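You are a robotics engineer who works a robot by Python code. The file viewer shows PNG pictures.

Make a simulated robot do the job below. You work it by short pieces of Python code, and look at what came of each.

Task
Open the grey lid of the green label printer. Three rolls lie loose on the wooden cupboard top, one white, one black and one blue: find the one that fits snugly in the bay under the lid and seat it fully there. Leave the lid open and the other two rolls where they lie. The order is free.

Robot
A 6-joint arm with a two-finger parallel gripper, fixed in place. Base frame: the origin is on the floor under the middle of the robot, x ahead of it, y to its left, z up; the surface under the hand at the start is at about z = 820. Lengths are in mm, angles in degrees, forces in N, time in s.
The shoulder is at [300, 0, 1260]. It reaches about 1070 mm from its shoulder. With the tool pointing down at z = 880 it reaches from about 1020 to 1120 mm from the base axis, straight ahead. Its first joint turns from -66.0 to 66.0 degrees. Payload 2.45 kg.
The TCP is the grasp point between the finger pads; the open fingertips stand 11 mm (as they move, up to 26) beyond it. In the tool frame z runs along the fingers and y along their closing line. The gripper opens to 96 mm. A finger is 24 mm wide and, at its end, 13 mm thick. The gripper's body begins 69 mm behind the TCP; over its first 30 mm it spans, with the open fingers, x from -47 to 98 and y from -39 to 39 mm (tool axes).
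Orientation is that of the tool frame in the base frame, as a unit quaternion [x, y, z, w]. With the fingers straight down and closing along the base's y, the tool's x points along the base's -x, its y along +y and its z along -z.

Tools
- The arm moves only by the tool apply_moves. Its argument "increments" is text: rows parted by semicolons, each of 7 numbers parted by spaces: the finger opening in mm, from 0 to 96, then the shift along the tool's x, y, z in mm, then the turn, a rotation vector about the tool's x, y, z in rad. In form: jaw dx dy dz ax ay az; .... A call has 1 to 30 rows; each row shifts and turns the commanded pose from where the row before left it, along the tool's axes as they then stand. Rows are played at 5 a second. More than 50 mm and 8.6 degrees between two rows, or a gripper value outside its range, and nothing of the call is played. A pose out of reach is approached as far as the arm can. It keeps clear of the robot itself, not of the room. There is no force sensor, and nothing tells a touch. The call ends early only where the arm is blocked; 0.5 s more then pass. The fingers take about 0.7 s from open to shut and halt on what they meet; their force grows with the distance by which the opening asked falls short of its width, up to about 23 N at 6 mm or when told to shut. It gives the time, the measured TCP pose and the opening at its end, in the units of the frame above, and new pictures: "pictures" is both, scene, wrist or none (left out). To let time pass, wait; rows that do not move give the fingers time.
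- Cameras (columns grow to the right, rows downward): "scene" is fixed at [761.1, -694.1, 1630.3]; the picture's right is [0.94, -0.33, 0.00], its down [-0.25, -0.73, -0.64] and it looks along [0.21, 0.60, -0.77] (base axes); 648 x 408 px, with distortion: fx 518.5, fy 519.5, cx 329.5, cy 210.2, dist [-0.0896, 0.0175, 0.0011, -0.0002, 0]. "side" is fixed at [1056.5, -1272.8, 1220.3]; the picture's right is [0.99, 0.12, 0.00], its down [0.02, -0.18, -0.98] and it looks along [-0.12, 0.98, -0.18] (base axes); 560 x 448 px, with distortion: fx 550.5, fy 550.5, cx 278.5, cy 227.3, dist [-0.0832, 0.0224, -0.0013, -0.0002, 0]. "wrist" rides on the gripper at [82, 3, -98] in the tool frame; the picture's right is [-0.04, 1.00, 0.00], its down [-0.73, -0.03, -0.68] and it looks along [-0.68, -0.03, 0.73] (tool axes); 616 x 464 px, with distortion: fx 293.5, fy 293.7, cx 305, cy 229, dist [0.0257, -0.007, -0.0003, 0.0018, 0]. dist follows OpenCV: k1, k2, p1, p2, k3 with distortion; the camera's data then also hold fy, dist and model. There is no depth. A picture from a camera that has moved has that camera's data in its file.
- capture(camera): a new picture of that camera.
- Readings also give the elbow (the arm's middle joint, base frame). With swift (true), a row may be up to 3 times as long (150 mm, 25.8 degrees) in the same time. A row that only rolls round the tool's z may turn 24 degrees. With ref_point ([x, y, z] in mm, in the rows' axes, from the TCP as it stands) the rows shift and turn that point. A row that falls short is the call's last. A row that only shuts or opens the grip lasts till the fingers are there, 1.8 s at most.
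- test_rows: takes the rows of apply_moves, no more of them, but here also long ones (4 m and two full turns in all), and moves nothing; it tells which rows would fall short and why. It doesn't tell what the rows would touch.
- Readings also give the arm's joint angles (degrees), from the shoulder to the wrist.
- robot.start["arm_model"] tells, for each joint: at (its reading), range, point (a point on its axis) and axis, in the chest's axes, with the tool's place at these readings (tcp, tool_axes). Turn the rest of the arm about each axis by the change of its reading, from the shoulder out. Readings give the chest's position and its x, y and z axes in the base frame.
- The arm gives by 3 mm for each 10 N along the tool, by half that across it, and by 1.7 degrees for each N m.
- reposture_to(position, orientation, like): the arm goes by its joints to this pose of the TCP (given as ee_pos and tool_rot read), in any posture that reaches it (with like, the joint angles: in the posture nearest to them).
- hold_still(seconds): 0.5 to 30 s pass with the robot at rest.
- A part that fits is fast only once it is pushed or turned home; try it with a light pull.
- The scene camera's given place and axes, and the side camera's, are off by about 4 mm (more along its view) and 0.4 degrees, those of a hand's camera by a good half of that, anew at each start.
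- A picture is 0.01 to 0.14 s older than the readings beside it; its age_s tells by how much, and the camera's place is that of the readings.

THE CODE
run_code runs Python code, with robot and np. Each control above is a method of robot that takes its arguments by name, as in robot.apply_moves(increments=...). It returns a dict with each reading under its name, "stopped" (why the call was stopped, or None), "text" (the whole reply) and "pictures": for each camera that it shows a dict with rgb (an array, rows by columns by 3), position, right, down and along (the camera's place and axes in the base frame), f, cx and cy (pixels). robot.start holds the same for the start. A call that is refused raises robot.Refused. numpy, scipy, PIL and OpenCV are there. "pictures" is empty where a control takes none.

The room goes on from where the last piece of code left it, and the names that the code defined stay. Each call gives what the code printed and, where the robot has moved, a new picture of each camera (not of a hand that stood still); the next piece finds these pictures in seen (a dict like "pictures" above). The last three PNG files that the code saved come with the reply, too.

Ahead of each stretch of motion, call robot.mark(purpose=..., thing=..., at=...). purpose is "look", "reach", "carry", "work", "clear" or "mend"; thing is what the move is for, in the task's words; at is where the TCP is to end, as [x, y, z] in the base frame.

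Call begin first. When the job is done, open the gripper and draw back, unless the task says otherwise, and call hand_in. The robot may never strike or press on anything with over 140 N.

Request:
begin()

```text
The code runs in /workdir/runs/start0.
time: 0.0
ee_pos: [1003.8, 167.6, 883.9]
tool_rot: [0.0, 1.0, 0.0, -0.001]
gripper_width: 95.8
joint angles: [-13.4, 45.6, 0.0, 69.5, 0.0, -115.0, 13.4]
elbow: [636.8, 80.3, 976.2]
chest position: [301.0, 0.7, 1257.5]
chest axes: [[1.0, 0.0, -0.002], [0.0, 1.0, -0.0004], [0.002, 0.0004, 1.0]]
at 0 s; pictures: scene, wrist, side
```

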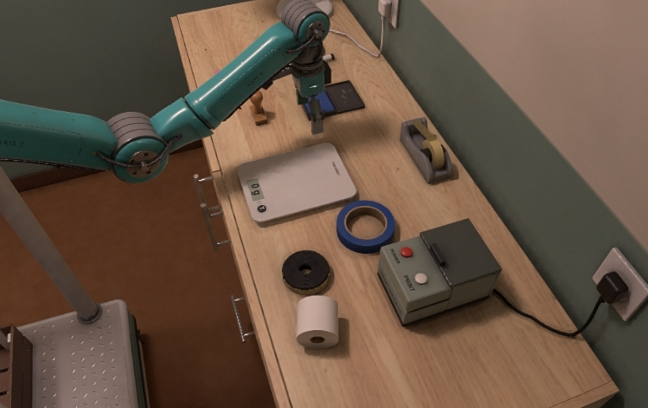

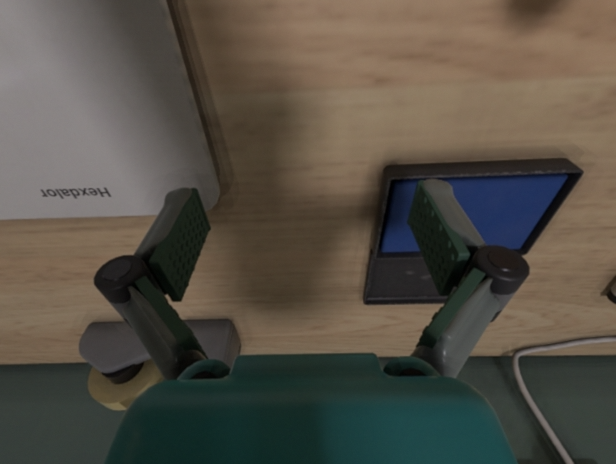

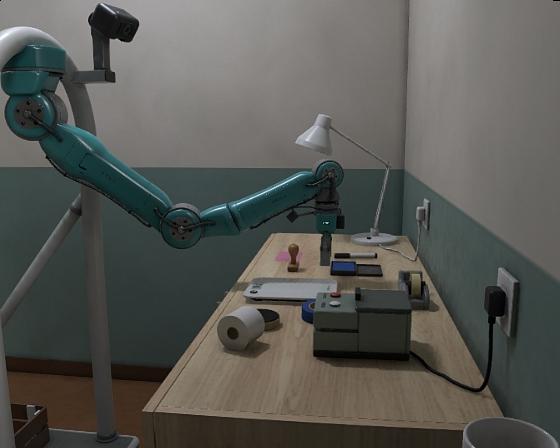

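```python
import cv2, json
from PIL import Image
print({k:v for k,v in robot.start.items() if k not in('pictures',)})
P=robot.start['pictures']
for k,v in P.items(): print(k,{a:b for a,b in v.items() if a!='rgb'})
def crop(p,x0,y0,x1,y1,s,name):
    im=Image.fromarray(p['rgb'][y0:y1,x0:x1]).resize(((x1-x0)*s,(y1-y0)*s),Image.BICUBIC); im.save(name)
crop(P['scene'],260,180,540,380,4,'a.png')
crop(P['side'],200,260,440,380,5,'b.png')
```

```text
{'stopped': None, 'text': 'time: 0.0\nee_pos: [1003.8, 167.6, 883.9]\ntool_rot: [0.0, 1.0, 0.0, -0.001]\ngripper_width: 95.8\njoint angles: [-13.4, 45.6, 0.0, 69.5, 0.0, -115.0, 13.4]\nelbow: [636.8, 80.3, 976.2]\nchest position: [301.0, 0.7, 1257.5]\nchest axes: [[1.0, 0.0, -0.002], [0.0, 1.0, -0.0004], [0.002, 0.0004, 1.0]]', 'time': 0.0, 'ee_pos': [1003.8, 167.6, 883.9], 'tool_rot': [0.0, 1.0, 0.0, -0.001], 'gripper_width': 95.8, 'joint angles': [-13.4, 45.6, 0.0, 69.5, 0.0, -115.0, 13.4], 'elbow': [636.8, 80.3, 976.2], 'chest position': [301.0, 0.7, 1257.5], 'chest axes': [[1.0, 0.0, -0.002], [0.0, 1.0, -0.0004], [0.002, 0.0004, 1.0]], 'arm_model': {'at': [-13.45, 45.58, 0.0, 69.46, -0.02, -114.98, 13.44], 'range': [[-64.0, 64.0], [-84.0, 124.0], [0.0, 0.0], [2.0, 147.0], [-164.0, 164.0], [-115.0, 115.0], [-172.0, 172.0]], 'point': [[-2.8, -0.5, 101.0], [-2.6, -0.5, 1.0], [90.4, 21.7, -92.3], [335.2, 80.3, -280.6], [463.4, 110.9, -264.0], [699.7, 167.4, -149.9], [699.9, 167.5, -219.9]], 'axis': [[0.002, 0.0004, -1.0], [0.2326, -0.9726, 0.0001], [0.0, 0.0, 0.0], [0.2326, -0.9726, 0.0001], [0.8803, 0.2105, 0.4252], [0.2324, -0.9726, 0.0004], [0.0031, 0.0004, -1.0]], 'slides': [False, False, False, False, False, False, False], 'tcp': [700.4, 167.5, -371.5], 'tool_axes': [[-1.0, 0.0, -0.0031], [0.0, 1.0, 0.0004], [0.0031, 0.0004,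 -1.0]]}}
scene {'position': array([ 761.1, -694.1, 1630.3]), 'right': array([ 0.9441, -0.3295,  0.    ]), 'down': array([-0.2536, -0.7265, -0.6387]), 'along': array([ 0.2105,  0.603 , -0.7695]), 'f': 518.5, 'cx': 329.5, 'cy': 210.2, 'fy': 519.5, 'dist': array([-0.0896,  0.0175,  0.0011, -0.0002,  0.    ]), 'model': 'radial', 'age_s': 0.054}
wrist {'position': array([920.9, 172.8, 982.4]), 'right': array([ 0.0385,  0.9993, -0.001 ]), 'down': array([ 0.7352, -0.0277,  0.6773]), 'along': array([ 0.6768, -0.0268, -0.7357]), 'f': 293.5, 'cx': 305.0, 'cy': 229.0, 'fy': 293.7, 'dist': array([ 0.0257, -0.007 , -0.0003,  0.0018,  0.    ]), 'model': 'radial', 'age_s': 0.02}
side {'position': array([ 1056.5, -1272.8,  1220.3]), 'right': array([0.9922, 0.1249, 0.    ]), 'down': array([ 0.0222, -0.176 , -0.9841]), 'along': array([-0.1229,  0.9764, -0.1774]), 'f': 550.5, 'cx': 278.5, 'cy': 227.3, 'fy': 550.5, 'dist': array([-0.0832,  0.0224, -0.0013, -0.0002,  0.    ]), 'model': 'radial', 'age_s': 0.071}
at 0 s; pictures: a.png, b.png
```

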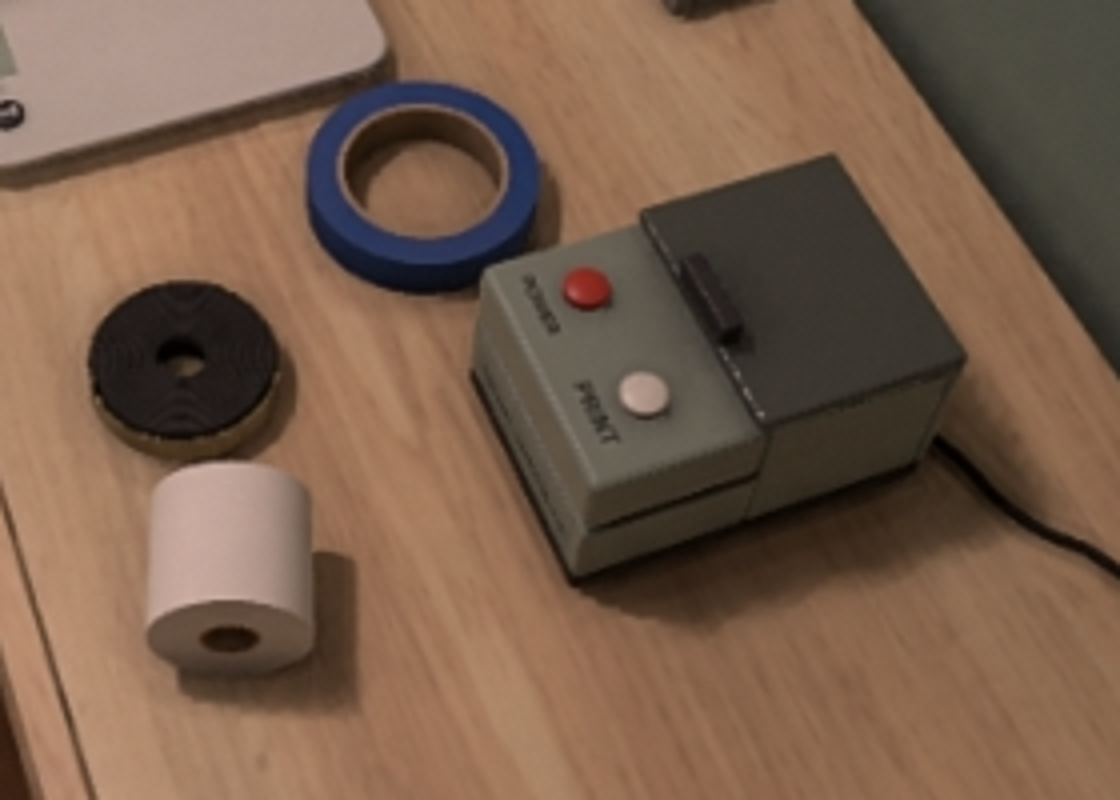

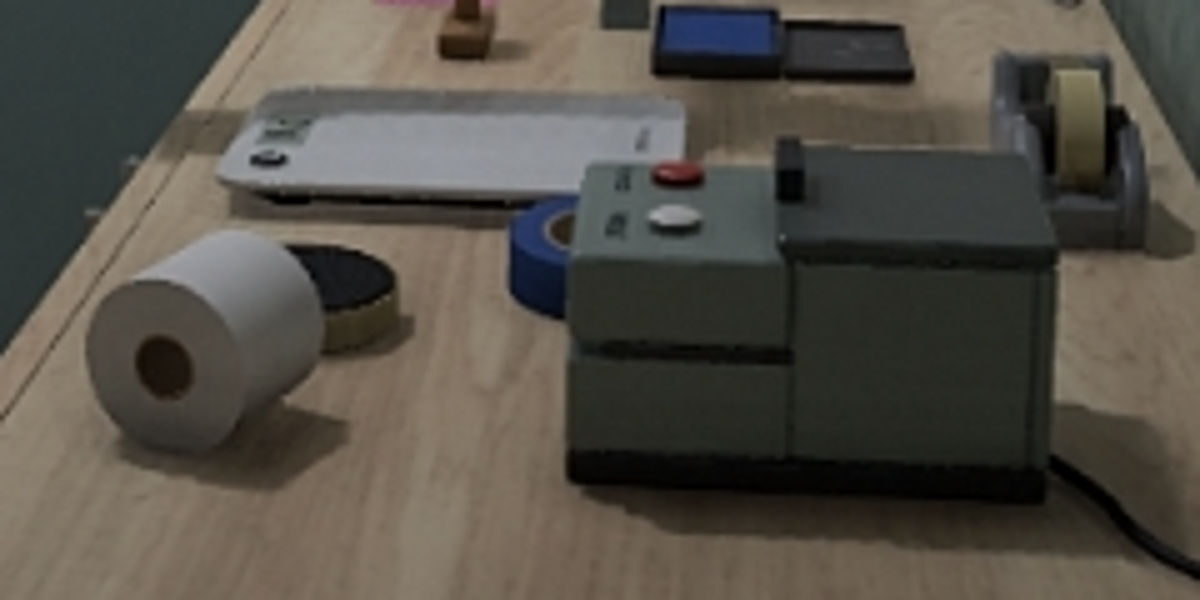

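```python
from scipy.spatial.transform import Rotation as Rot
np.set_printoptions(precision=1,suppress=True,linewidth=150)
def K(p): return np.array([[p['f'],0,p['cx']],[0,p.get('fy',p['f']),p['cy']],[0,0,1.]])
def Rm(p): return np.array([p['right'],p['down'],p['along']])
def ray(p,u,v):
    n=cv2.undistortPoints(np.array([[[u,v]]],float),K(p),np.array(p['dist'],float))[0,0]
    d=Rm(p).T@np.array([n[0],n[1],1]); return np.array(p['position'],float),d/np.linalg.norm(d)
def onz(p,u,v,z):
    o,d=ray(p,u,v); return o+d*(z-o[2])/d[2]
def proj(p,X):
    X=np.atleast_2d(np.array(X,float)); c=(X-p['position'])@Rm(p).T
    return cv2.projectPoints(c,np.zeros(3),np.zeros(3),K(p),np.array(p['dist'],float))[0][:,0]
def tri(*obs):
    A=np.zeros((3,3));b=np.zeros(3);rs=[]
    for p,u,v in obs:
        o,d=ray(p,u,v);M=np.eye(3)-np.outer(d,d);A+=M;b+=M@o;rs.append((o,M))
    X=np.linalg.solve(A,b); return X,[round(float(np.linalg.norm(M@(X-o))),1) for o,M in rs]
sc,sd=P['scene'],P['side']
A=lambda x,y:(sc,260+(x+.5)/4-.5,180+(y+.5)/4-.5)
B=lambda x,y:(sd,200+(x+.5)/5-.5,260+(y+.5)/5-.5)
pts={'red':((587,286),(678,171)),'white':((644,393),(675,216)),'lid_fr_near':((763,418),(783,240)),'lid_rear_near':((966,356),(1056,249)),'lid_rear_far':((834,154),(1022,153)),
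'base_fr_near':((574,587),(569,484)),'base_rear_near':((916,470),(1044,503)),'top_fr_near':((592,490),(573,260)),'top_fr_far':((485,268),(588,163)),'roll_hole':((229,638),(164,367)),'tab_near':((729,330),(789,172)),'tab_far':((693,255),(788,138))}
for k,(a,b) in pts.items(): print(k,tri(A(*a),B(*b)))
crop(sc,370,210,510,330,8,'a.png'); crop(sd,305,275,420,370,10,'b.png')
```

```text
red (array([1043.5, -262.8,  913.9]), [6.3, 6.3])
white (array([1043.6, -318.7,  914. ]), [6.0, 6.0])
lid_fr_near (array([1082.2, -346.7,  916.1]), [6.6, 6.6])
lid_rear_near (array([1175.4, -348.7,  917.1]), [6.2, 6.2])
lid_rear_far (array([1174.6, -237. ,  918.3]), [6.4, 6.4])
base_fr_near (array([1009.4, -349.3,  822.3]), [6.7, 6.7])
base_rear_near (array([1176.6, -348.8,  823.6]), [7.0, 7.0])
top_fr_near (array([1008.4, -348.2,  905.6]), [5.5, 5.5])
top_fr_far (array([1008.3, -236.3,  907.9]), [6.6, 6.6])
roll_hole (array([ 859.4, -337.2,  853.9]), [5.8, 5.8])
tab_near (array([1083.5, -310.9,  929.5]), [5.5, 5.5])
tab_far (array([1084.4, -274. ,  931.9]), [6.4, 6.4])
at 0 s; pictures: a.png, b.png
```

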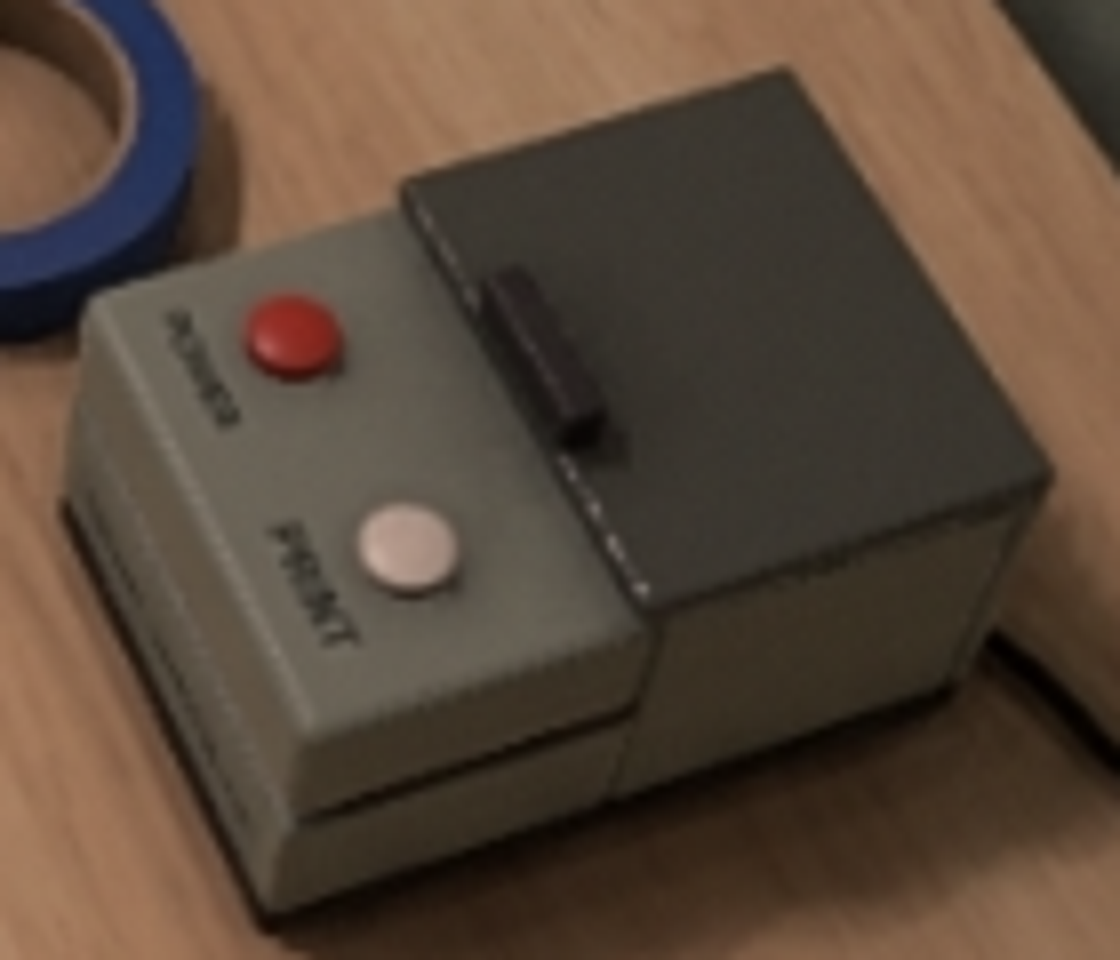

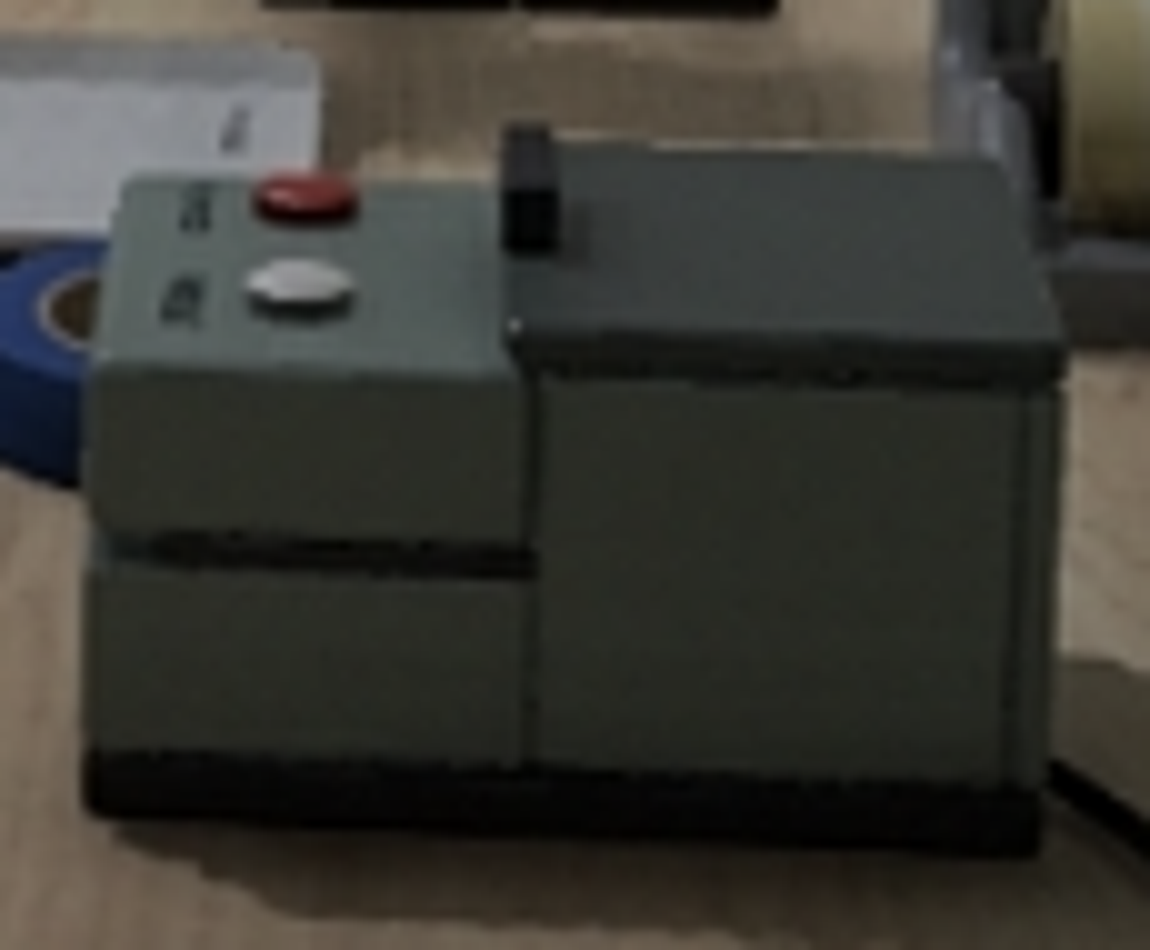

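```python
wr=P['wrist']
def cropm(p,x0,y0,x1,y1,s,name,pts=(),gam=1.0,lines=()):
    im=cv2.resize(p['rgb'][y0:y1,x0:x1],None,fx=s,fy=s,interpolation=cv2.INTER_CUBIC)
    im=(255*(im/255.)**gam).astype(np.uint8).copy()
    f=lambda uv:(int(round((uv[0]-x0+.5)*s-.5)),int(round((uv[1]-y0+.5)*s-.5)))
    for X in pts: cv2.circle(im,f(proj(p,X)[0]),3,(255,255,0),-1)
    for L in lines:
        uv=proj(p,L)
        for a,b in zip(uv[:-1],uv[1:]): cv2.line(im,f(a),f(b),(0,255,255),1,cv2.LINE_AA)
    Image.fromarray(im).save(name)
T0=np.array(robot.start['ee_pos']);R0=Rot.from_quat(robot.start['tool_rot'])
fp=[T0+R0.apply([x,y,z]) for x in(-12,12) for y in(-48,48) for z in (11,)]
cropm(sc,275,60,355,150,10,'a.png',fp,.7)
cropm(sd,280,190,360,280,10,'b.png',fp,.7)
cropm(wr,80,160,540,400,3,'c.png',fp+[T0+R0.apply([x,y,-26]) for x in(-12,12) for y in(-48,48)],.7)
```

```text
at 0 s; pictures: a.png, b.png, c.png
```

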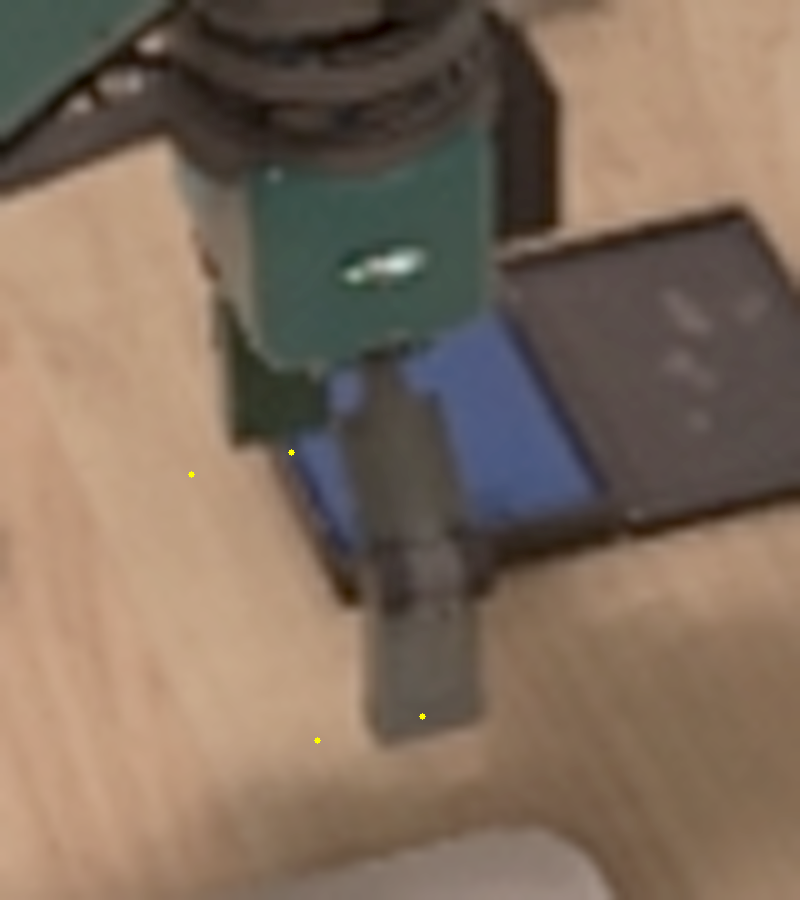

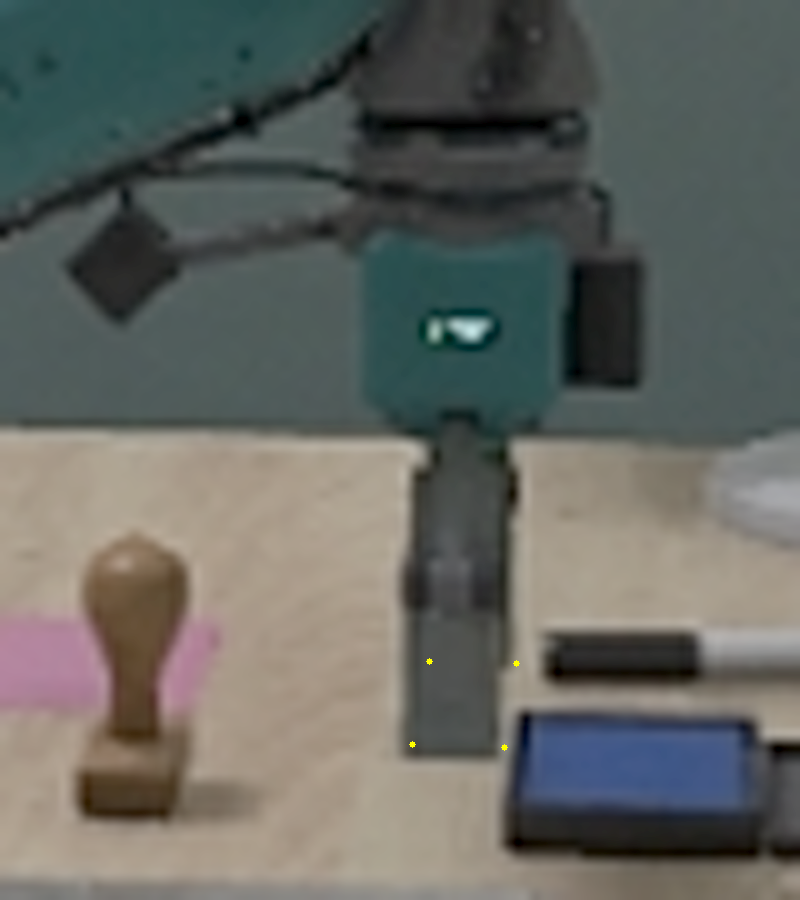

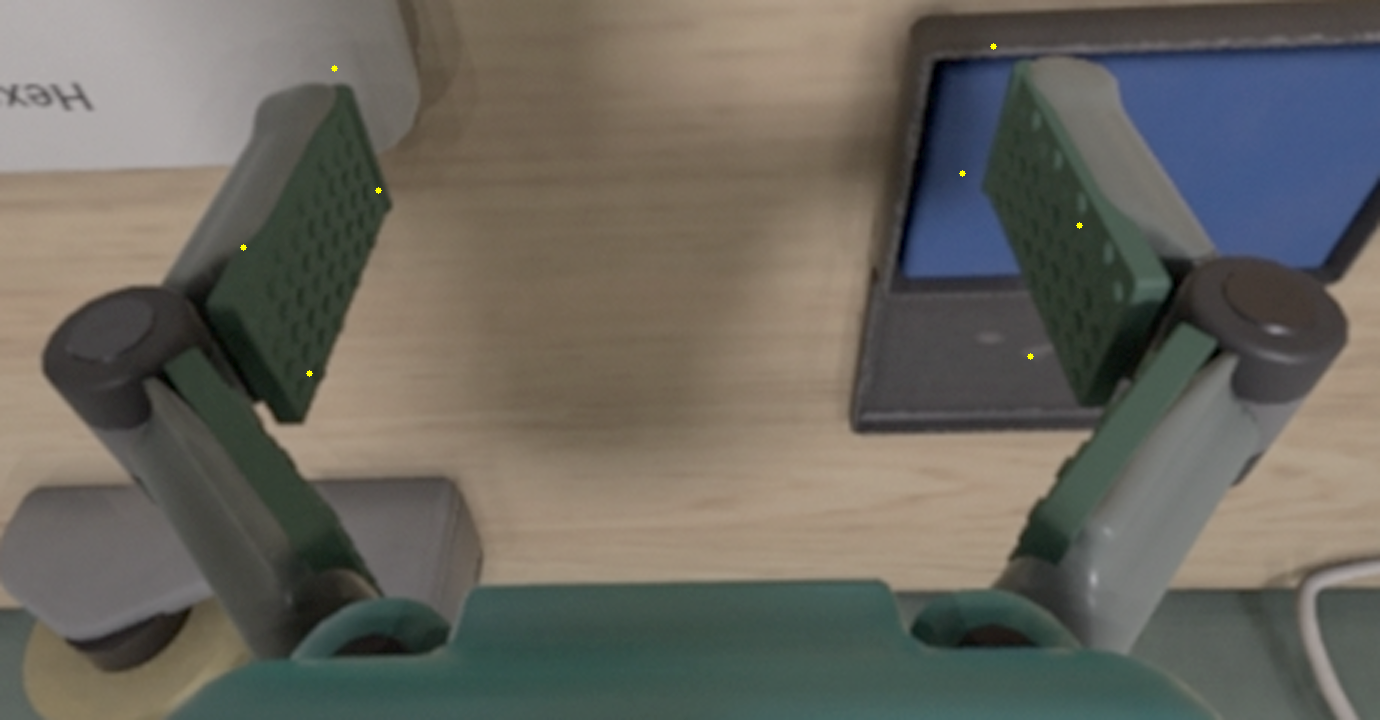

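```python
from scipy.spatial.transform import Slerp
from scipy.interpolate import CubicSpline, PchipInterpolator
RD=Rot.from_quat([0,1,0,0])
def ori(t,yaw=0):  # tool leaning outward by t, heading yaw
    return Rot.from_euler('z',yaw,degrees=True)*Rot.from_euler('y',-t,degrees=True)*RD
cmd={'p':T0.copy(),'R':R0,'j':96.}
def rows(poses):
    p,R=cmd['p'],cmd['R'];out=[]
    for q,Q,j in poses:
        d=R.inv().apply(np.array(q)-p);w=(R.inv()*Q).as_rotvec()
        out.append('%.1f %.2f %.2f %.2f %.5f %.5f %.5f'%(j,*d,*w));p,R=np.array(q,float),Q
    return '; '.join(out)
def path(way,n=None,vmax=42,wmax=7.0):
    W=[(cmd['p'],cmd['R'],cmd['j'])]+[(np.array(a,float),b,c) for a,b,c in way]
    L=[0]
    for a,b in zip(W[:-1],W[1:]): L.append(L[-1]+max(np.linalg.norm(b[0]-a[0])/vmax,np.degrees((a[1].inv()*b[1]).magnitude())/wmax,1e-3))
    L=np.array(L);f=PchipInterpolator(L,[w[0] for w in W]);sl=Slerp(L,Rot.concatenate([w[1] for w in W]))
    n=n or int(np.ceil(L[-1]*1.3))+1
    v=np.minimum(1,np.minimum(np.arange(n)+.7,n-np.arange(n)-.3)/2.5);s=np.clip(np.cumsum(v)/v.sum()*L[-1],0,L[-1])
    return [(f(x),sl(x),float(np.interp(x,L,[w[2] for w in W]))) for x in s]
log=[]
def go(poses,pictures='both'):
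    r=robot.apply_moves(increments=rows(poses),pictures=pictures)
    cmd['p'],cmd['R'],cmd['j']=np.array(poses[-1][0],float),poses[-1][1],poses[-1][2]
    print(r['text']);print('stopped',r['stopped'],'err',np.array(r['ee_pos'])-cmd['p'],np.degrees((Rot.from_quat(r['tool_rot'])*cmd['R'].inv()).as_rotvec()))
    log.append(r);return r
def test(poses): print(robot.test_rows(increments=rows(poses))['text'])
H=np.array([1172.,-292,909]);Qrel=np.array([-89.,0,17.5]);ZT=24.
def arc(th,t,a=3.5,b=8,H=H,Qrel=Qrel):
    Q=H+Rot.from_euler('y',th,degrees=True).apply(Qrel);R=ori(t)
    return Q-R.apply([12-a,0,ZT-b]),R
g,Rg=arc(0,45);pre=g-Rg.apply([0,0,45]);print(g,pre)
ps=path([([1020,-120,985],ori(28),70),(pre,Rg,56)]);print(len(ps))
test(ps+[(g,Rg,56)]+[(*arc(th,45-12*th/100),34) for th in range(10,111,10)])
```

```text
[1077.7 -292.   943.8] [1045.9 -292.   975.6]
16
would fall short: row 2, 3, 28 (row 2: joint 5 at its end (1 is at the shoulder); short by 18.0 mm and 1.0 degrees; no clear posture reaches the last pose from here)
at 0 s; pictures: scene, wrist, side
```

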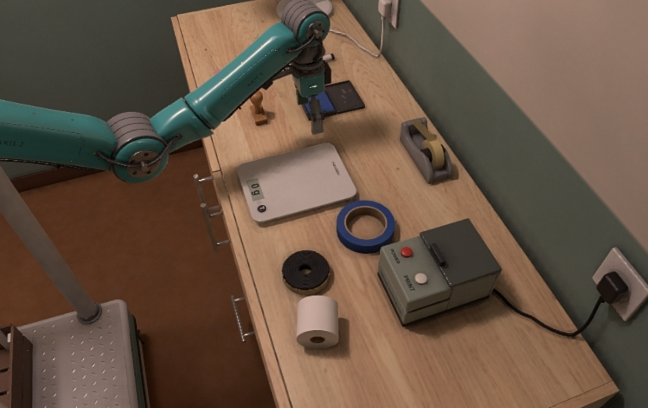

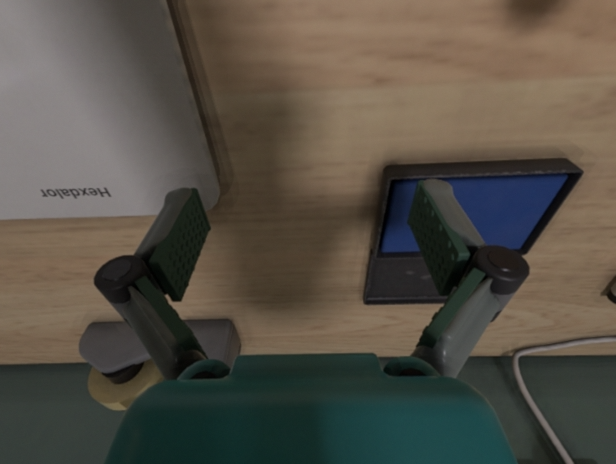

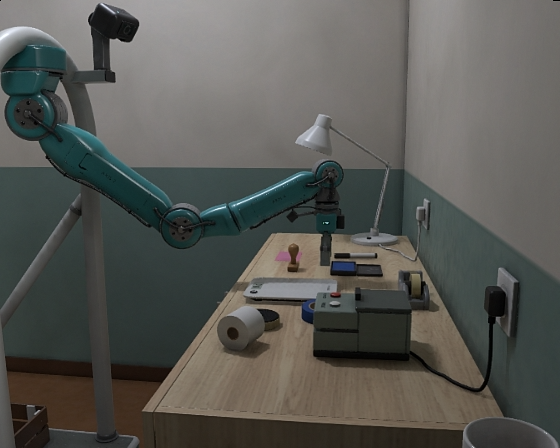

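```python
from scipy.optimize import least_squares
M=robot.start['arm_model'];CP=np.array(robot.start['chest position']);CA=np.array(robot.start['chest axes']).T
def fk(q):
    R=Rot.identity();t=np.zeros(3);pts=[]
    for i in range(7):
        ax=np.array(M['axis'][i]);pt=np.array(M['point'][i]);pts.append(CP+CA@(R.apply(pt)+t))
        if i==2: continue
        r=Rot.from_rotvec(ax/np.linalg.norm(ax)*np.radians(q[i]-M['at'][i]))
        t=t+R.apply(pt-r.apply(pt));R=R*r
    return CP+CA@(R.apply(M['tcp'])+t),Rot.from_matrix(CA)*R*Rot.from_matrix(np.array(M['tool_axes']).T),pts
def ik(p,R,q0):
    def f(q):
        a,b,_=fk(q);return np.r_[a-p,200*(b*R.inv()).as_rotvec(),q[2]]
    s=least_squares(f,q0);return s.x,np.linalg.norm(s.fun)
def show(ps,q=None):
    q=np.array(q if q is not None else (log[-1]['joint angles'] if log else M['at']),float)
    for p,R,j in ps:
        q,e=ik(p,R,q);print(p,round(j),q,round(e,1),'elbow',fk(q)[2][3])
ps=path([([1032,80,920],ori(17),86),([1042,-120,975],ori(36),68),(pre,Rg,56)]);print(len(ps))
al=ps+[(g,Rg,56)]+[(*arc(th,45-12*th/100),34) for th in range(10,111,10)]
show(al);test(al)
```

```text
16
[1007.2  159.6  887.6] 95 [ -12.8   45.6    0.    69.9   -0.4 -114.    12.6] 0.0 elbow [636.6  77.  976.3]
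[1015.4  140.1  896.4] 93 [ -11.4   44.5   -0.    73.2   -1.2 -112.4   10.9] 0.0 elbow [633.1  67.5 969.7]
[1025.9  110.6  908.7] 89 [  -9.2   42.8    0.    77.9   -1.9 -109.6    8.4] 0.0 elbow [626.9  53.3 959.9]
[1032.    80.1  920. ] 86 [  -6.8   40.8    0.    82.8   -2.1 -106.6    5.9] 0.0 elbow [618.   38.4 948.1]
[1034.7   48.4  931.4] 83 [  -4.2   39.8    0.    85.8   -1.5 -105.5    3.5] 0.0 elbow [614.4  23.3 943. ]
[1036.9   15.6  943.6] 80 [  -1.4   39.1    0.    88.4   -0.6 -104.2    1.1] 0.0 elbow [611.1   7.7 939. ]
[1038.5  -17.9  955.3] 77 [   1.6   38.6    0.    90.6    0.7 -102.7   -1.3] 0.0 elbow [607.9  -8.5 935.9]
[1039.8  -51.8  965.3] 74 [   4.7   38.    -0.    92.4    2.4 -100.8   -3.6] 0.0 elbow [604.  -24.9 933.1]
[1041.   -86.   972.2] 71 [  7.9  37.5   0.   93.5   4.3 -98.4  -6. ] 0.0 elbow [599.1 -41.4 930.2]
[1042.  -120.2  975. ] 68 [ 11.1  36.8   0.   94.1   6.5 -95.4  -8.4] 0.0 elbow [592.6 -57.5 926.7]
[1043.  -154.3  975.2] 66 [ 14.2  36.9   0.   93.3   8.7 -93.2 -10.8] 0.0 elbow [589.1 -73.5 926.9]
[1044.  -188.7  975.4] 63 [ 17.4  37.1   0.   92.1  11.  -90.9 -13.4] 0.0 elbow [586.  -89.7 928.1]
[1044.8 -223.4  975.5] 61 [ 20.4  37.5  -0.   90.5  13.4 -88.5 -16. ] 0.0 elbow [ 583.1 -105.9  930.5]
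[1045.4 -258.3  975.6] 58 [ 23.5  38.2   0.   88.5  15.9 -86.  -18.7] 0.0 elbow [ 580.6 -122.3  934.1]
[1045.8 -282.1  975.6] 57 [ 25.5  38.8   0.   86.8  17.6 -84.3 -20.6] 0.0 elbow [ 579.1 -133.6  937.3]
[1045.9 -292.   975.6] 56 [ 26.3  39.1  -0.   86.   18.4 -83.6 -21.4] 0.0 elbow [ 578.6 -138.3  938.8]
[1077.7 -292.   943.8] 56 [ 25.1  40.7   0.   77.9  18.  -77.1 -22.5] 0.0 elbow [ 589.4 -136.3  947.7]
[1082.5 -292.   959.1] 34 [ 24.9  42.7   0.   77.1  17.2 -79.2 -21.8] 0.0 elbow [ 599.5 -139.3  958.9]
[1089.8 -292.   973.4] 34 [ 24.5  44.9  -0.   75.5  16.5 -80.8 -21.2] 0.0 elbow [ 611.  -142.2  972.2]
[1099.5 -292.   986.3] 34 [ 24.1  47.4   0.   73.   15.8 -82.  -20.8] 0.0 elbow [ 623.2 -144.8  987.6]
[1111.2 -292.   997.3] 34 [ 23.6  50.2  -0.   69.8  15.1 -82.5 -20.4] 0.0 elbow [ 635.9 -147.  1004.9]
[1124.7 -292.  1006.2] 34 [ 23.   53.1   0.   65.7  14.4 -82.4 -20.2] 0.0 elbow [ 648.8 -148.8 1024.1]
[1139.6 -292.  1012.7] 34 [ 22.5  56.2  -0.   60.7  13.7 -81.6 -20.2] 0.0 elbow [ 661.5 -150.2 1045.3]
[1155.3 -292.  1016.5] 34 [ 22.   59.6   0.   54.7  13.1 -80.1 -20.2] 0.0 elbow [ 673.9 -151.2 1068.8]
[1171.4 -292.  1017.7] 34 [ 21.4  63.4   0.   47.5  12.5 -77.7 -20.4] 0.0 elbow [ 686.1 -151.9 1095.8]
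[1187.5 -292.  1016. ] 34 [ 20.9  67.9   0.   38.3  12.  -74.1 -20.9] 0.0 elbow [ 698.1 -152.5 1128.8]
[1203.1 -292.  1011.7] 34 [ 20.4  74.6  -0.   23.9  11.9 -67.6 -21.9] 0.0 elbow [ 710.8 -153.5 1179.8]
[1217.7 -292.  1004.7] 34 [ 19.9  80.1   0.   11.2  11.7 -59.8 -22.8] 9.2 elbow [ 717.3 -151.8 1222.3]
would fall short: row 28 (row 28: the arm is stretched; short by 9.0 mm and 1.0 degrees; no clear posture reaches the last pose from here)
at 0 s; pictures: scene, wrist, side
```

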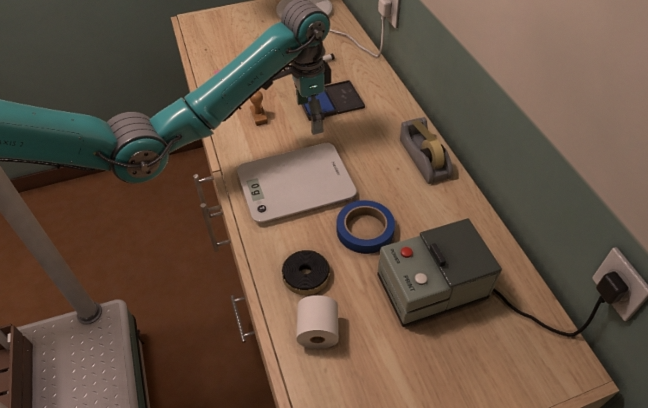

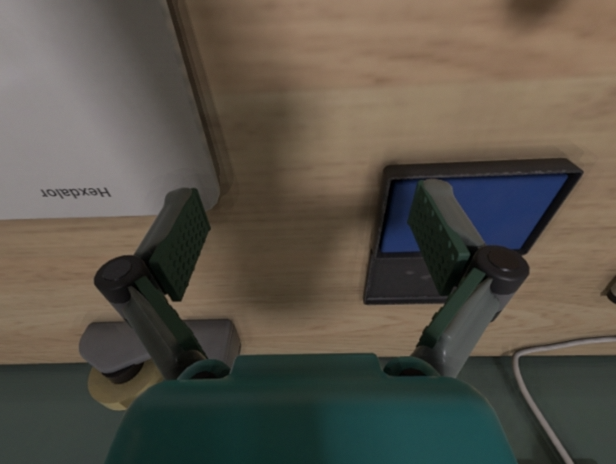

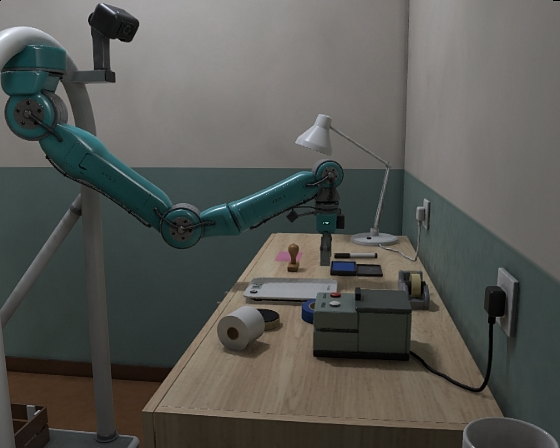

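```python
ps=path([([1032,80,920],ori(17),86),([1042,-120,975],ori(36),66),(pre,Rg,50)])
robot.mark(purpose='reach',thing='grey lid of the label printer',at=list(pre))
r=go(ps)
```

```text
time: 4.4
ee_pos: [1044.5, -292.9, 977.2]
tool_rot: [-0.001, 0.924, 0.002, 0.383]
gripper_width: 50.1
joint angles: [26.6, 38.8, 0.0, 86.9, 18.8, -84.2, -21.4]
elbow: [576.5, -139.5, 938.7]
joints allow a turn about the tool's z of: [190.0, -150.0]
chest position: [302.6, -0.3, 1259.7]
chest axes: [[1.0, -0.0001, -0.002], [0.0001, 1.0, 0.0004], [0.002, -0.0004, 1.0]]
stopped None err [-1.4 -0.9  1.6] [ 0.2 -0.   0.2]
at 4 s; pictures: scene, wrist, side
```

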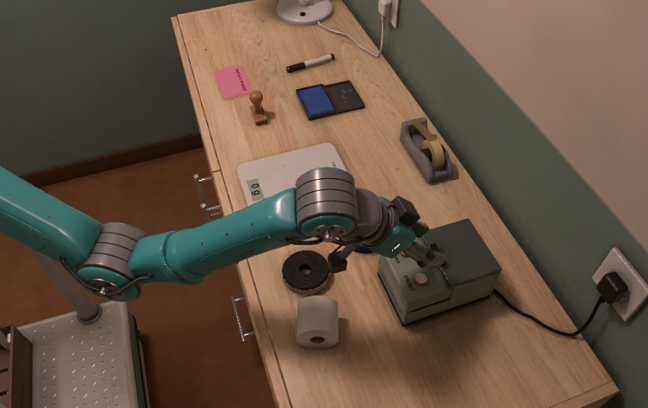

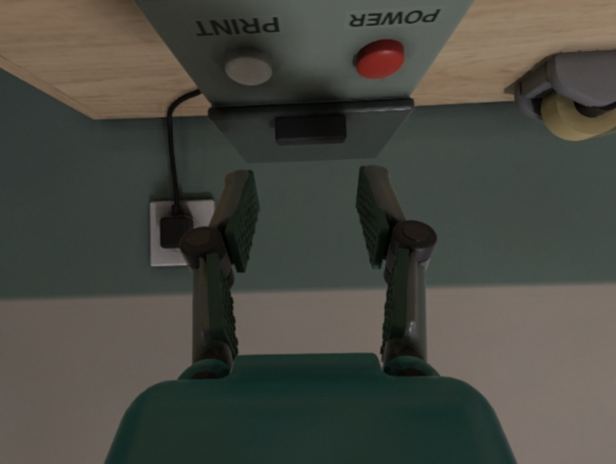

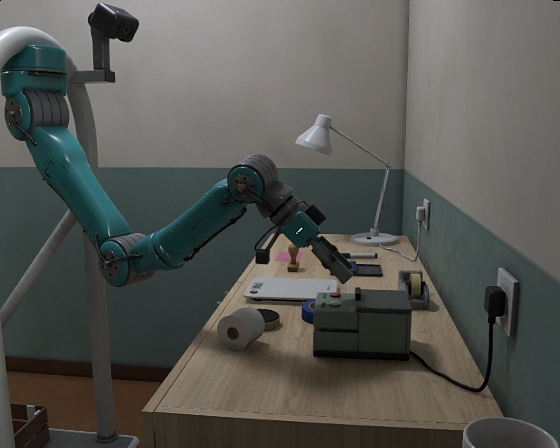

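```python
S1=dict(seen);r1=r
def avg(cam,n=6):
    ps=[robot.capture(camera=cam)['pictures'][cam] for _ in range(n)]
    p=dict(ps[-1]);p['rgb']=np.mean([q['rgb'].astype(float) for q in ps],0).round().astype(np.uint8);return p
S1={c:avg(c) for c in('scene','side','wrist')}
print({a:b for a,b in S1['wrist'].items() if a!='rgb'})
cropm(S1['wrist'],190,30,440,280,5,'a.png',(),.55)
cropm(S1['side'],305,240,420,340,10,'b.png',(),.6)
cropm(S1['scene'],380,210,510,310,9,'c.png',(),.6)
```

```text
{'position': array([ 917.6, -289.5,  987.5]), 'right': array([0., 1., 0.]), 'down': array([ 0., -0.,  1.]), 'along': array([ 1., -0., -0.]), 'f': 293.5, 'cx': 305.0, 'cy': 229.0, 'fy': 293.7, 'dist': array([ 0., -0., -0.,  0.,  0.]), 'model': 'radial', 'age_s': 0.023}
at 4 s; pictures: a.png, b.png, c.png
```

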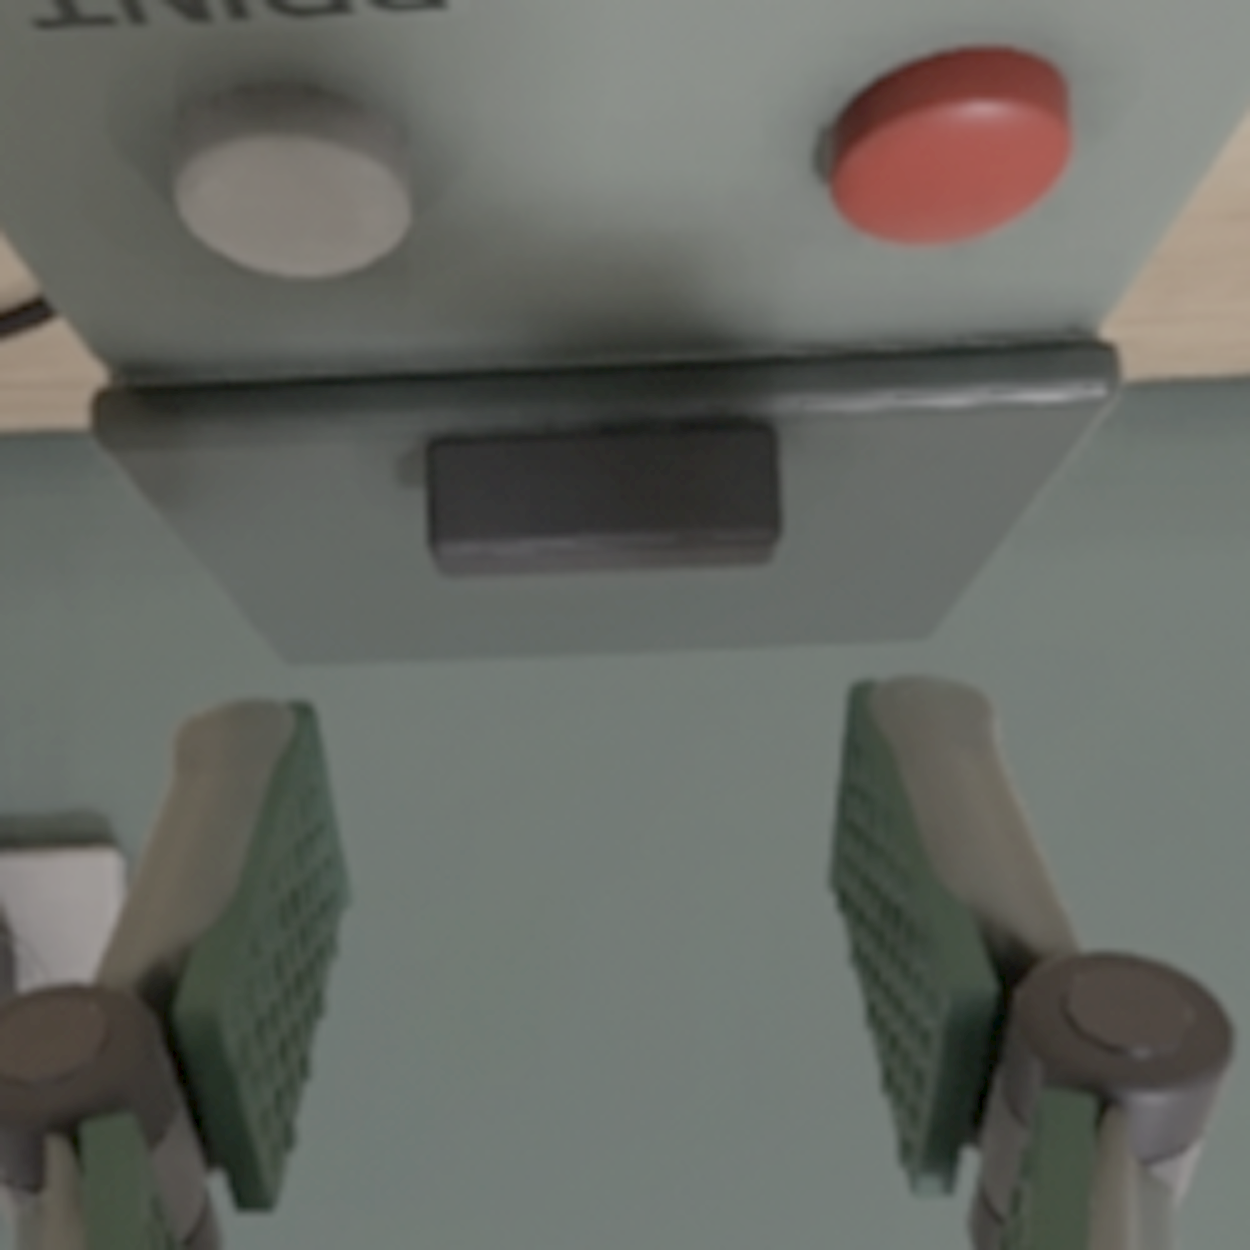

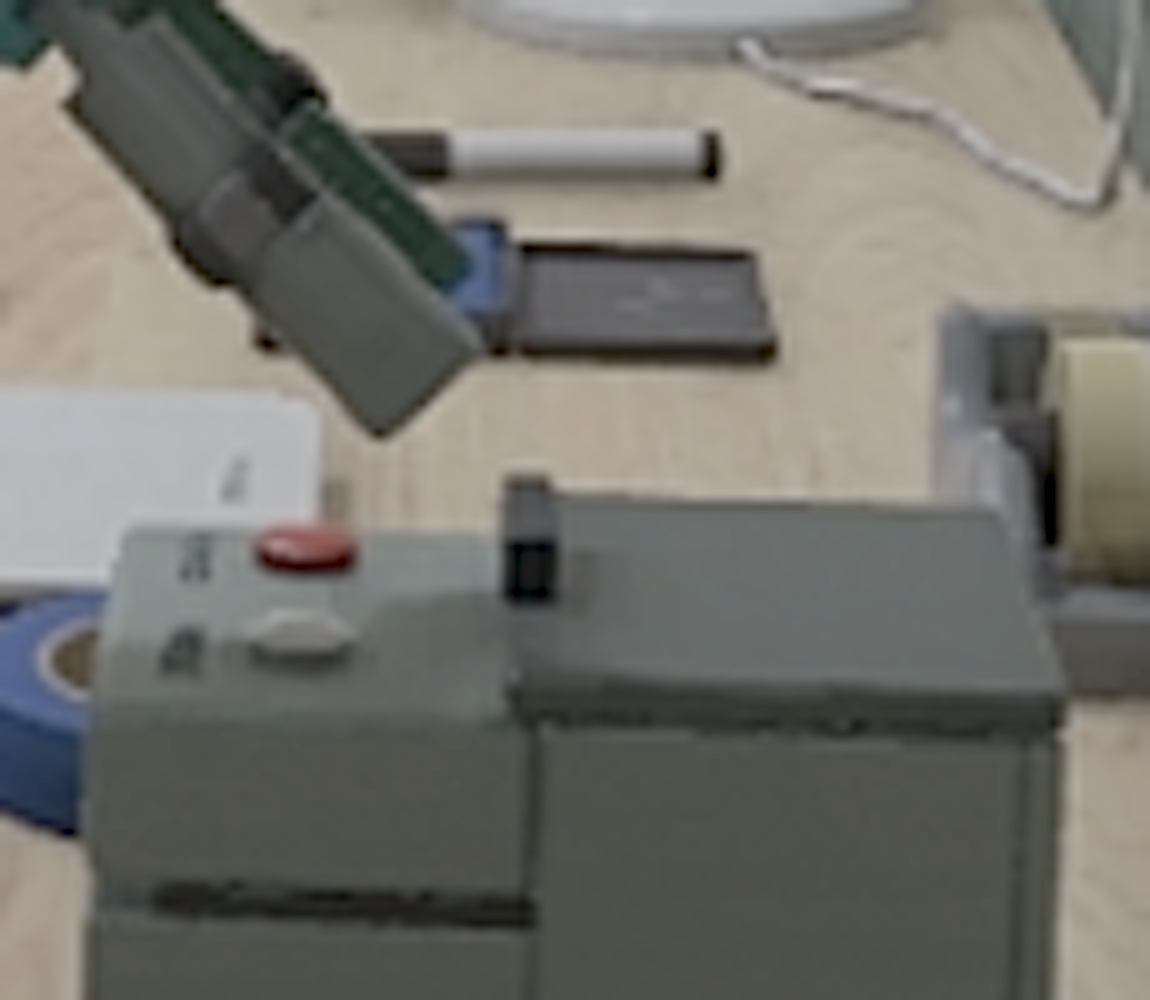

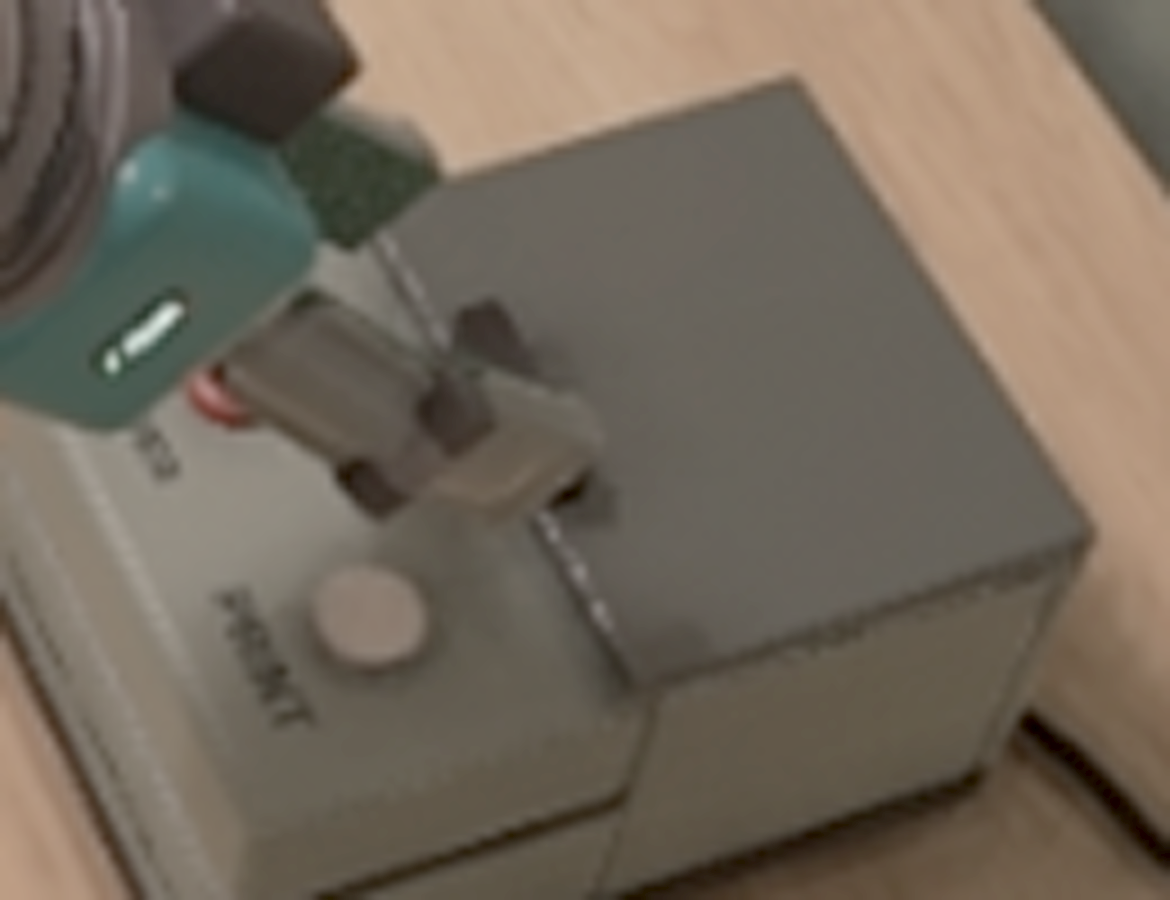

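```python
def px(x0,y0,s): return lambda x,y:np.array([x0+(x+.5)/s-.5,y0+(y+.5)/s-.5])
w1=px(190,30,5);w0=px(80,160,3);s1=px(305,240,10);s0=px(280,190,10);s0b=px(305,275,10);c0=px(370,210,8);c1=px(380,210,9);c0f=px(275,60,10)
pose=lambda r:(np.array(r['ee_pos']),Rot.from_quat(r['tool_rot']))
T1=pose(r1);Ts=pose(robot.start)
def corr(p,d,T=None):
    q=dict(p);dr=Rot.from_rotvec(np.radians(d[3:6]));dt=np.array(d[:3])
    if T is not None: dr=T[1]*dr*T[1].inv();dt=T[1].apply(dt)
    q['position']=np.array(p['position'])+dt
    for k in('right','down','along'): q[k]=dr.apply(p[k])
    return q
names=dict(cy=-292,yaw=0,xf=1079,xr=1173,hw=56,zl=915,zb=907,tx0=1080,tx1=1089,th=19,tz=928,bx=1040,by=28,bz=912,zt=23,fw=12,x0=1006,z0=820)
def unpack(x): return x[:6],x[6:12],x[12:18],dict(zip(names,x[18:]))
def PP(m,x,y,z): return np.array([1100,m['cy'],0])+Rot.from_euler('z',m['yaw'],degrees=True).apply([x-1100,y,z])
def res(x):
    a,b,c,m=unpack(x);C=corr(sc,a);D=corr(sd,b);W0=corr(wr,c,Ts);W1=corr(S1['wrist'],c,T1);o=[]
    def ob(p,X,uv,s=.6): o.extend((proj(p,X)[0]-uv)/s)
    F=lambda T,x,y,z:T[0]+T[1].apply([x,y,z]);fw=m['fw'];Pm=lambda *k:PP(m,*k)
    for (sx,sy),uv in {(1,-1):(349,87),(-1,-1):(392,205),(1,1):(1014,64),(-1,1):(984,186)}.items(): ob(W0,F(Ts,sx*fw,sy*47.9,11),w0(*uv),1.2)
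    for (sx,sy),uv in {(1,-1):(314,703),(-1,-1):(351,897),(1,1):(850,684),(-1,1):(829,885)}.items(): ob(W1,F(T1,sx*fw,sy*25.05,m['zt']),w1(*uv),1.2)
    ob(D,F(T1,12,-35,m['zt']),s1(380,442));ob(D,F(T1,-12,-35,m['zt']),s1(484,350))
    ob(D,F(Ts,12,-58,11),s0(405,755),1);ob(D,F(Ts,-12,-58,11),s0(497,757),1)
    ob(C,F(T1,fw,25,m['zt']),c1(350,250));ob(C,F(T1,-fw,25,m['zt']),c1(442,178));ob(C,F(Ts,fw,48,11),c0f(232,445),1)
    ob(C,F(Ts,12,-58,11),c0f(375,748),1);ob(C,F(Ts,-12,-58,11),c0f(486,722),1)
    L=[((m['bx'],-m['by'],m['bz']),(294,205),(302,630),(408,545)),((m['bx'],m['by'],m['bz']),(953,172),(306,541),(294,334)),
    ((m['tx0'],-m['th'],m['tz']),(429,545),(505,540),(570,418)),((m['tx0'],m['th'],m['tz']),(782,534),(505,477),(487,275)),
    ((m['tx1'],-m['th'],m['tz']),(445,577),(557,540),(604,405)),((m['tx1'],m['th'],m['tz']),(768,564),(550,477),(522,264)),
    ((m['tx0'],-m['th'],m['zl']),(427,437),(505,602),None),((m['tx0'],m['th'],m['zl']),(776,423),None,None),
    ((m['xr'],-m['hw'],m['zl']),(288,665),(1063,693),(1056,472)),((m['xr'],m['hw'],m['zl']),(930,637),(1000,511),(787,64)),
    ((m['xf'],-m['hw'],m['zl']),(93,440),(510,680),(648,602)),((m['xf'],m['hw'],m['zl']),(1122,390),None,(402,182)),
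    ((m['xf'],-m['hw'],m['zb']),(95,388),None,None),((m['xf'],m['hw'],m['zb']),(1117,340),None,None),((m['xr'],-m['hw'],m['zb']),None,(1062,732),None)]
    for X,u,v,w in L:
        if u: ob(W1,Pm(*X),w1(*u),1.)
        if v: ob(D,Pm(*X),s1(*v))
        if w: ob(C,Pm(*X),c0(*w))
    ob(D,Pm(m['x0'],-m['hw']+1,m['z0']),s0b(85,815));ob(C,Pm(m['x0'],-m['hw']+1,m['z0']),c0(266,934))
    o+=list(a/np.r_[[4]*3,[.4]*3])+list(b/np.r_[[4]*3,[.4]*3])+list(c/np.r_[[2.3]*3,[.25]*3])+[(fw-12)/.5]
    return np.array(o)
s=least_squares(res,np.r_[np.zeros(18),list(names.values())]);ca,cb,cc,m=unpack(s.x)
np.set_printoptions(precision=2)
print(ca,cb,cc,{k:round(v,1) for k,v in m.items()},np.sqrt(np.mean(s.fun**2)),np.abs(s.fun).max());print(np.sqrt(np.diag(np.linalg.inv(s.jac.T@s.jac)))[18:])
```

```text
[-2.31  0.57 -2.6   0.01  0.47  0.07] [ 0.75  1.42  0.95 -0.   -0.28  0.01] [ 1.41 -2.5   2.31 -0.2   0.01 -0.05] {'cy': np.float64(-290.1), 'yaw': np.float64(-0.4), 'xf': np.float64(1077.7), 'xr': np.float64(1172.4), 'hw': np.float64(56.3), 'zl': np.float64(915.5), 'zb': np.float64(909.3), 'tx0': np.float64(1077.6), 'tx1': np.float64(1085.9), 'th': np.float64(19.0), 'tz': np.float64(928.8), 'bx': np.float64(1039.9), 'by': np.float64(27.7), 'bz': np.float64(912.4), 'zt': np.float64(24.9), 'fw': np.float64(11.7), 'x0': np.float64(1006.0), 'z0': np.float64(818.8)} 0.7952521073019432 2.922479275995215
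[0.29 0.23 0.76 0.91 0.34 0.54 0.64 0.74 0.81 0.23 0.51 0.79 0.33 0.65 0.61 0.21 1.07 1.32]
at 4 s; pictures: none, as the robot has not moved
```

```python
cmd['p']=T1[0].copy()
H=np.array([1171.5,-290.1,910.5]);Qrel=np.array([1082.5,-290.1,925.])-H;ZT=25.6
ar=lambda th,t:arc(th,t,3,8,H,Qrel)
g,Rg=ar(0,45);print(g)
robot.mark(purpose='reach',thing='tab of the grey lid',at=list(g))
ps=path([(g,Rg,48)],n=5)+[(g,Rg,34.5)]
r=go(ps);r2=r
def cams(n=4):
    T=pose(log[-1]);return corr(avg('scene',n),ca),corr(avg('side',n),cb),corr(avg('wrist',n),cc,T)
C,D,W=cams()
cropm(W,210,110,410,290,5,'a.png',(),.55);cropm(D,320,250,420,330,10,'b.png',(),.6)
```

```text
[1076.42 -290.1   943.81]
time: 6.3
ee_pos: [1077.5, -290.0, 942.6]
tool_rot: [-0.001, 0.924, 0.001, 0.383]
gripper_width: 39.9
joint angles: [25.1, 40.0, 0.0, 79.2, 18.0, -77.5, -22.3]
elbow: [585.7, -135.3, 946.6]
joints allow a turn about the tool's z of: [190.0, -150.0]
chest position: [302.5, -0.6, 1259.8]
chest axes: [[1.0, -0.0001, -0.0019], [0.0001, 1.0, 0.0005], [0.0019, -0.0005, 1.0]]
stopped None err [ 1.08  0.1  -1.21] [ 0.06 -0.03  0.15]
at 6 s; pictures: scene, wrist, side, a.png, b.png
```

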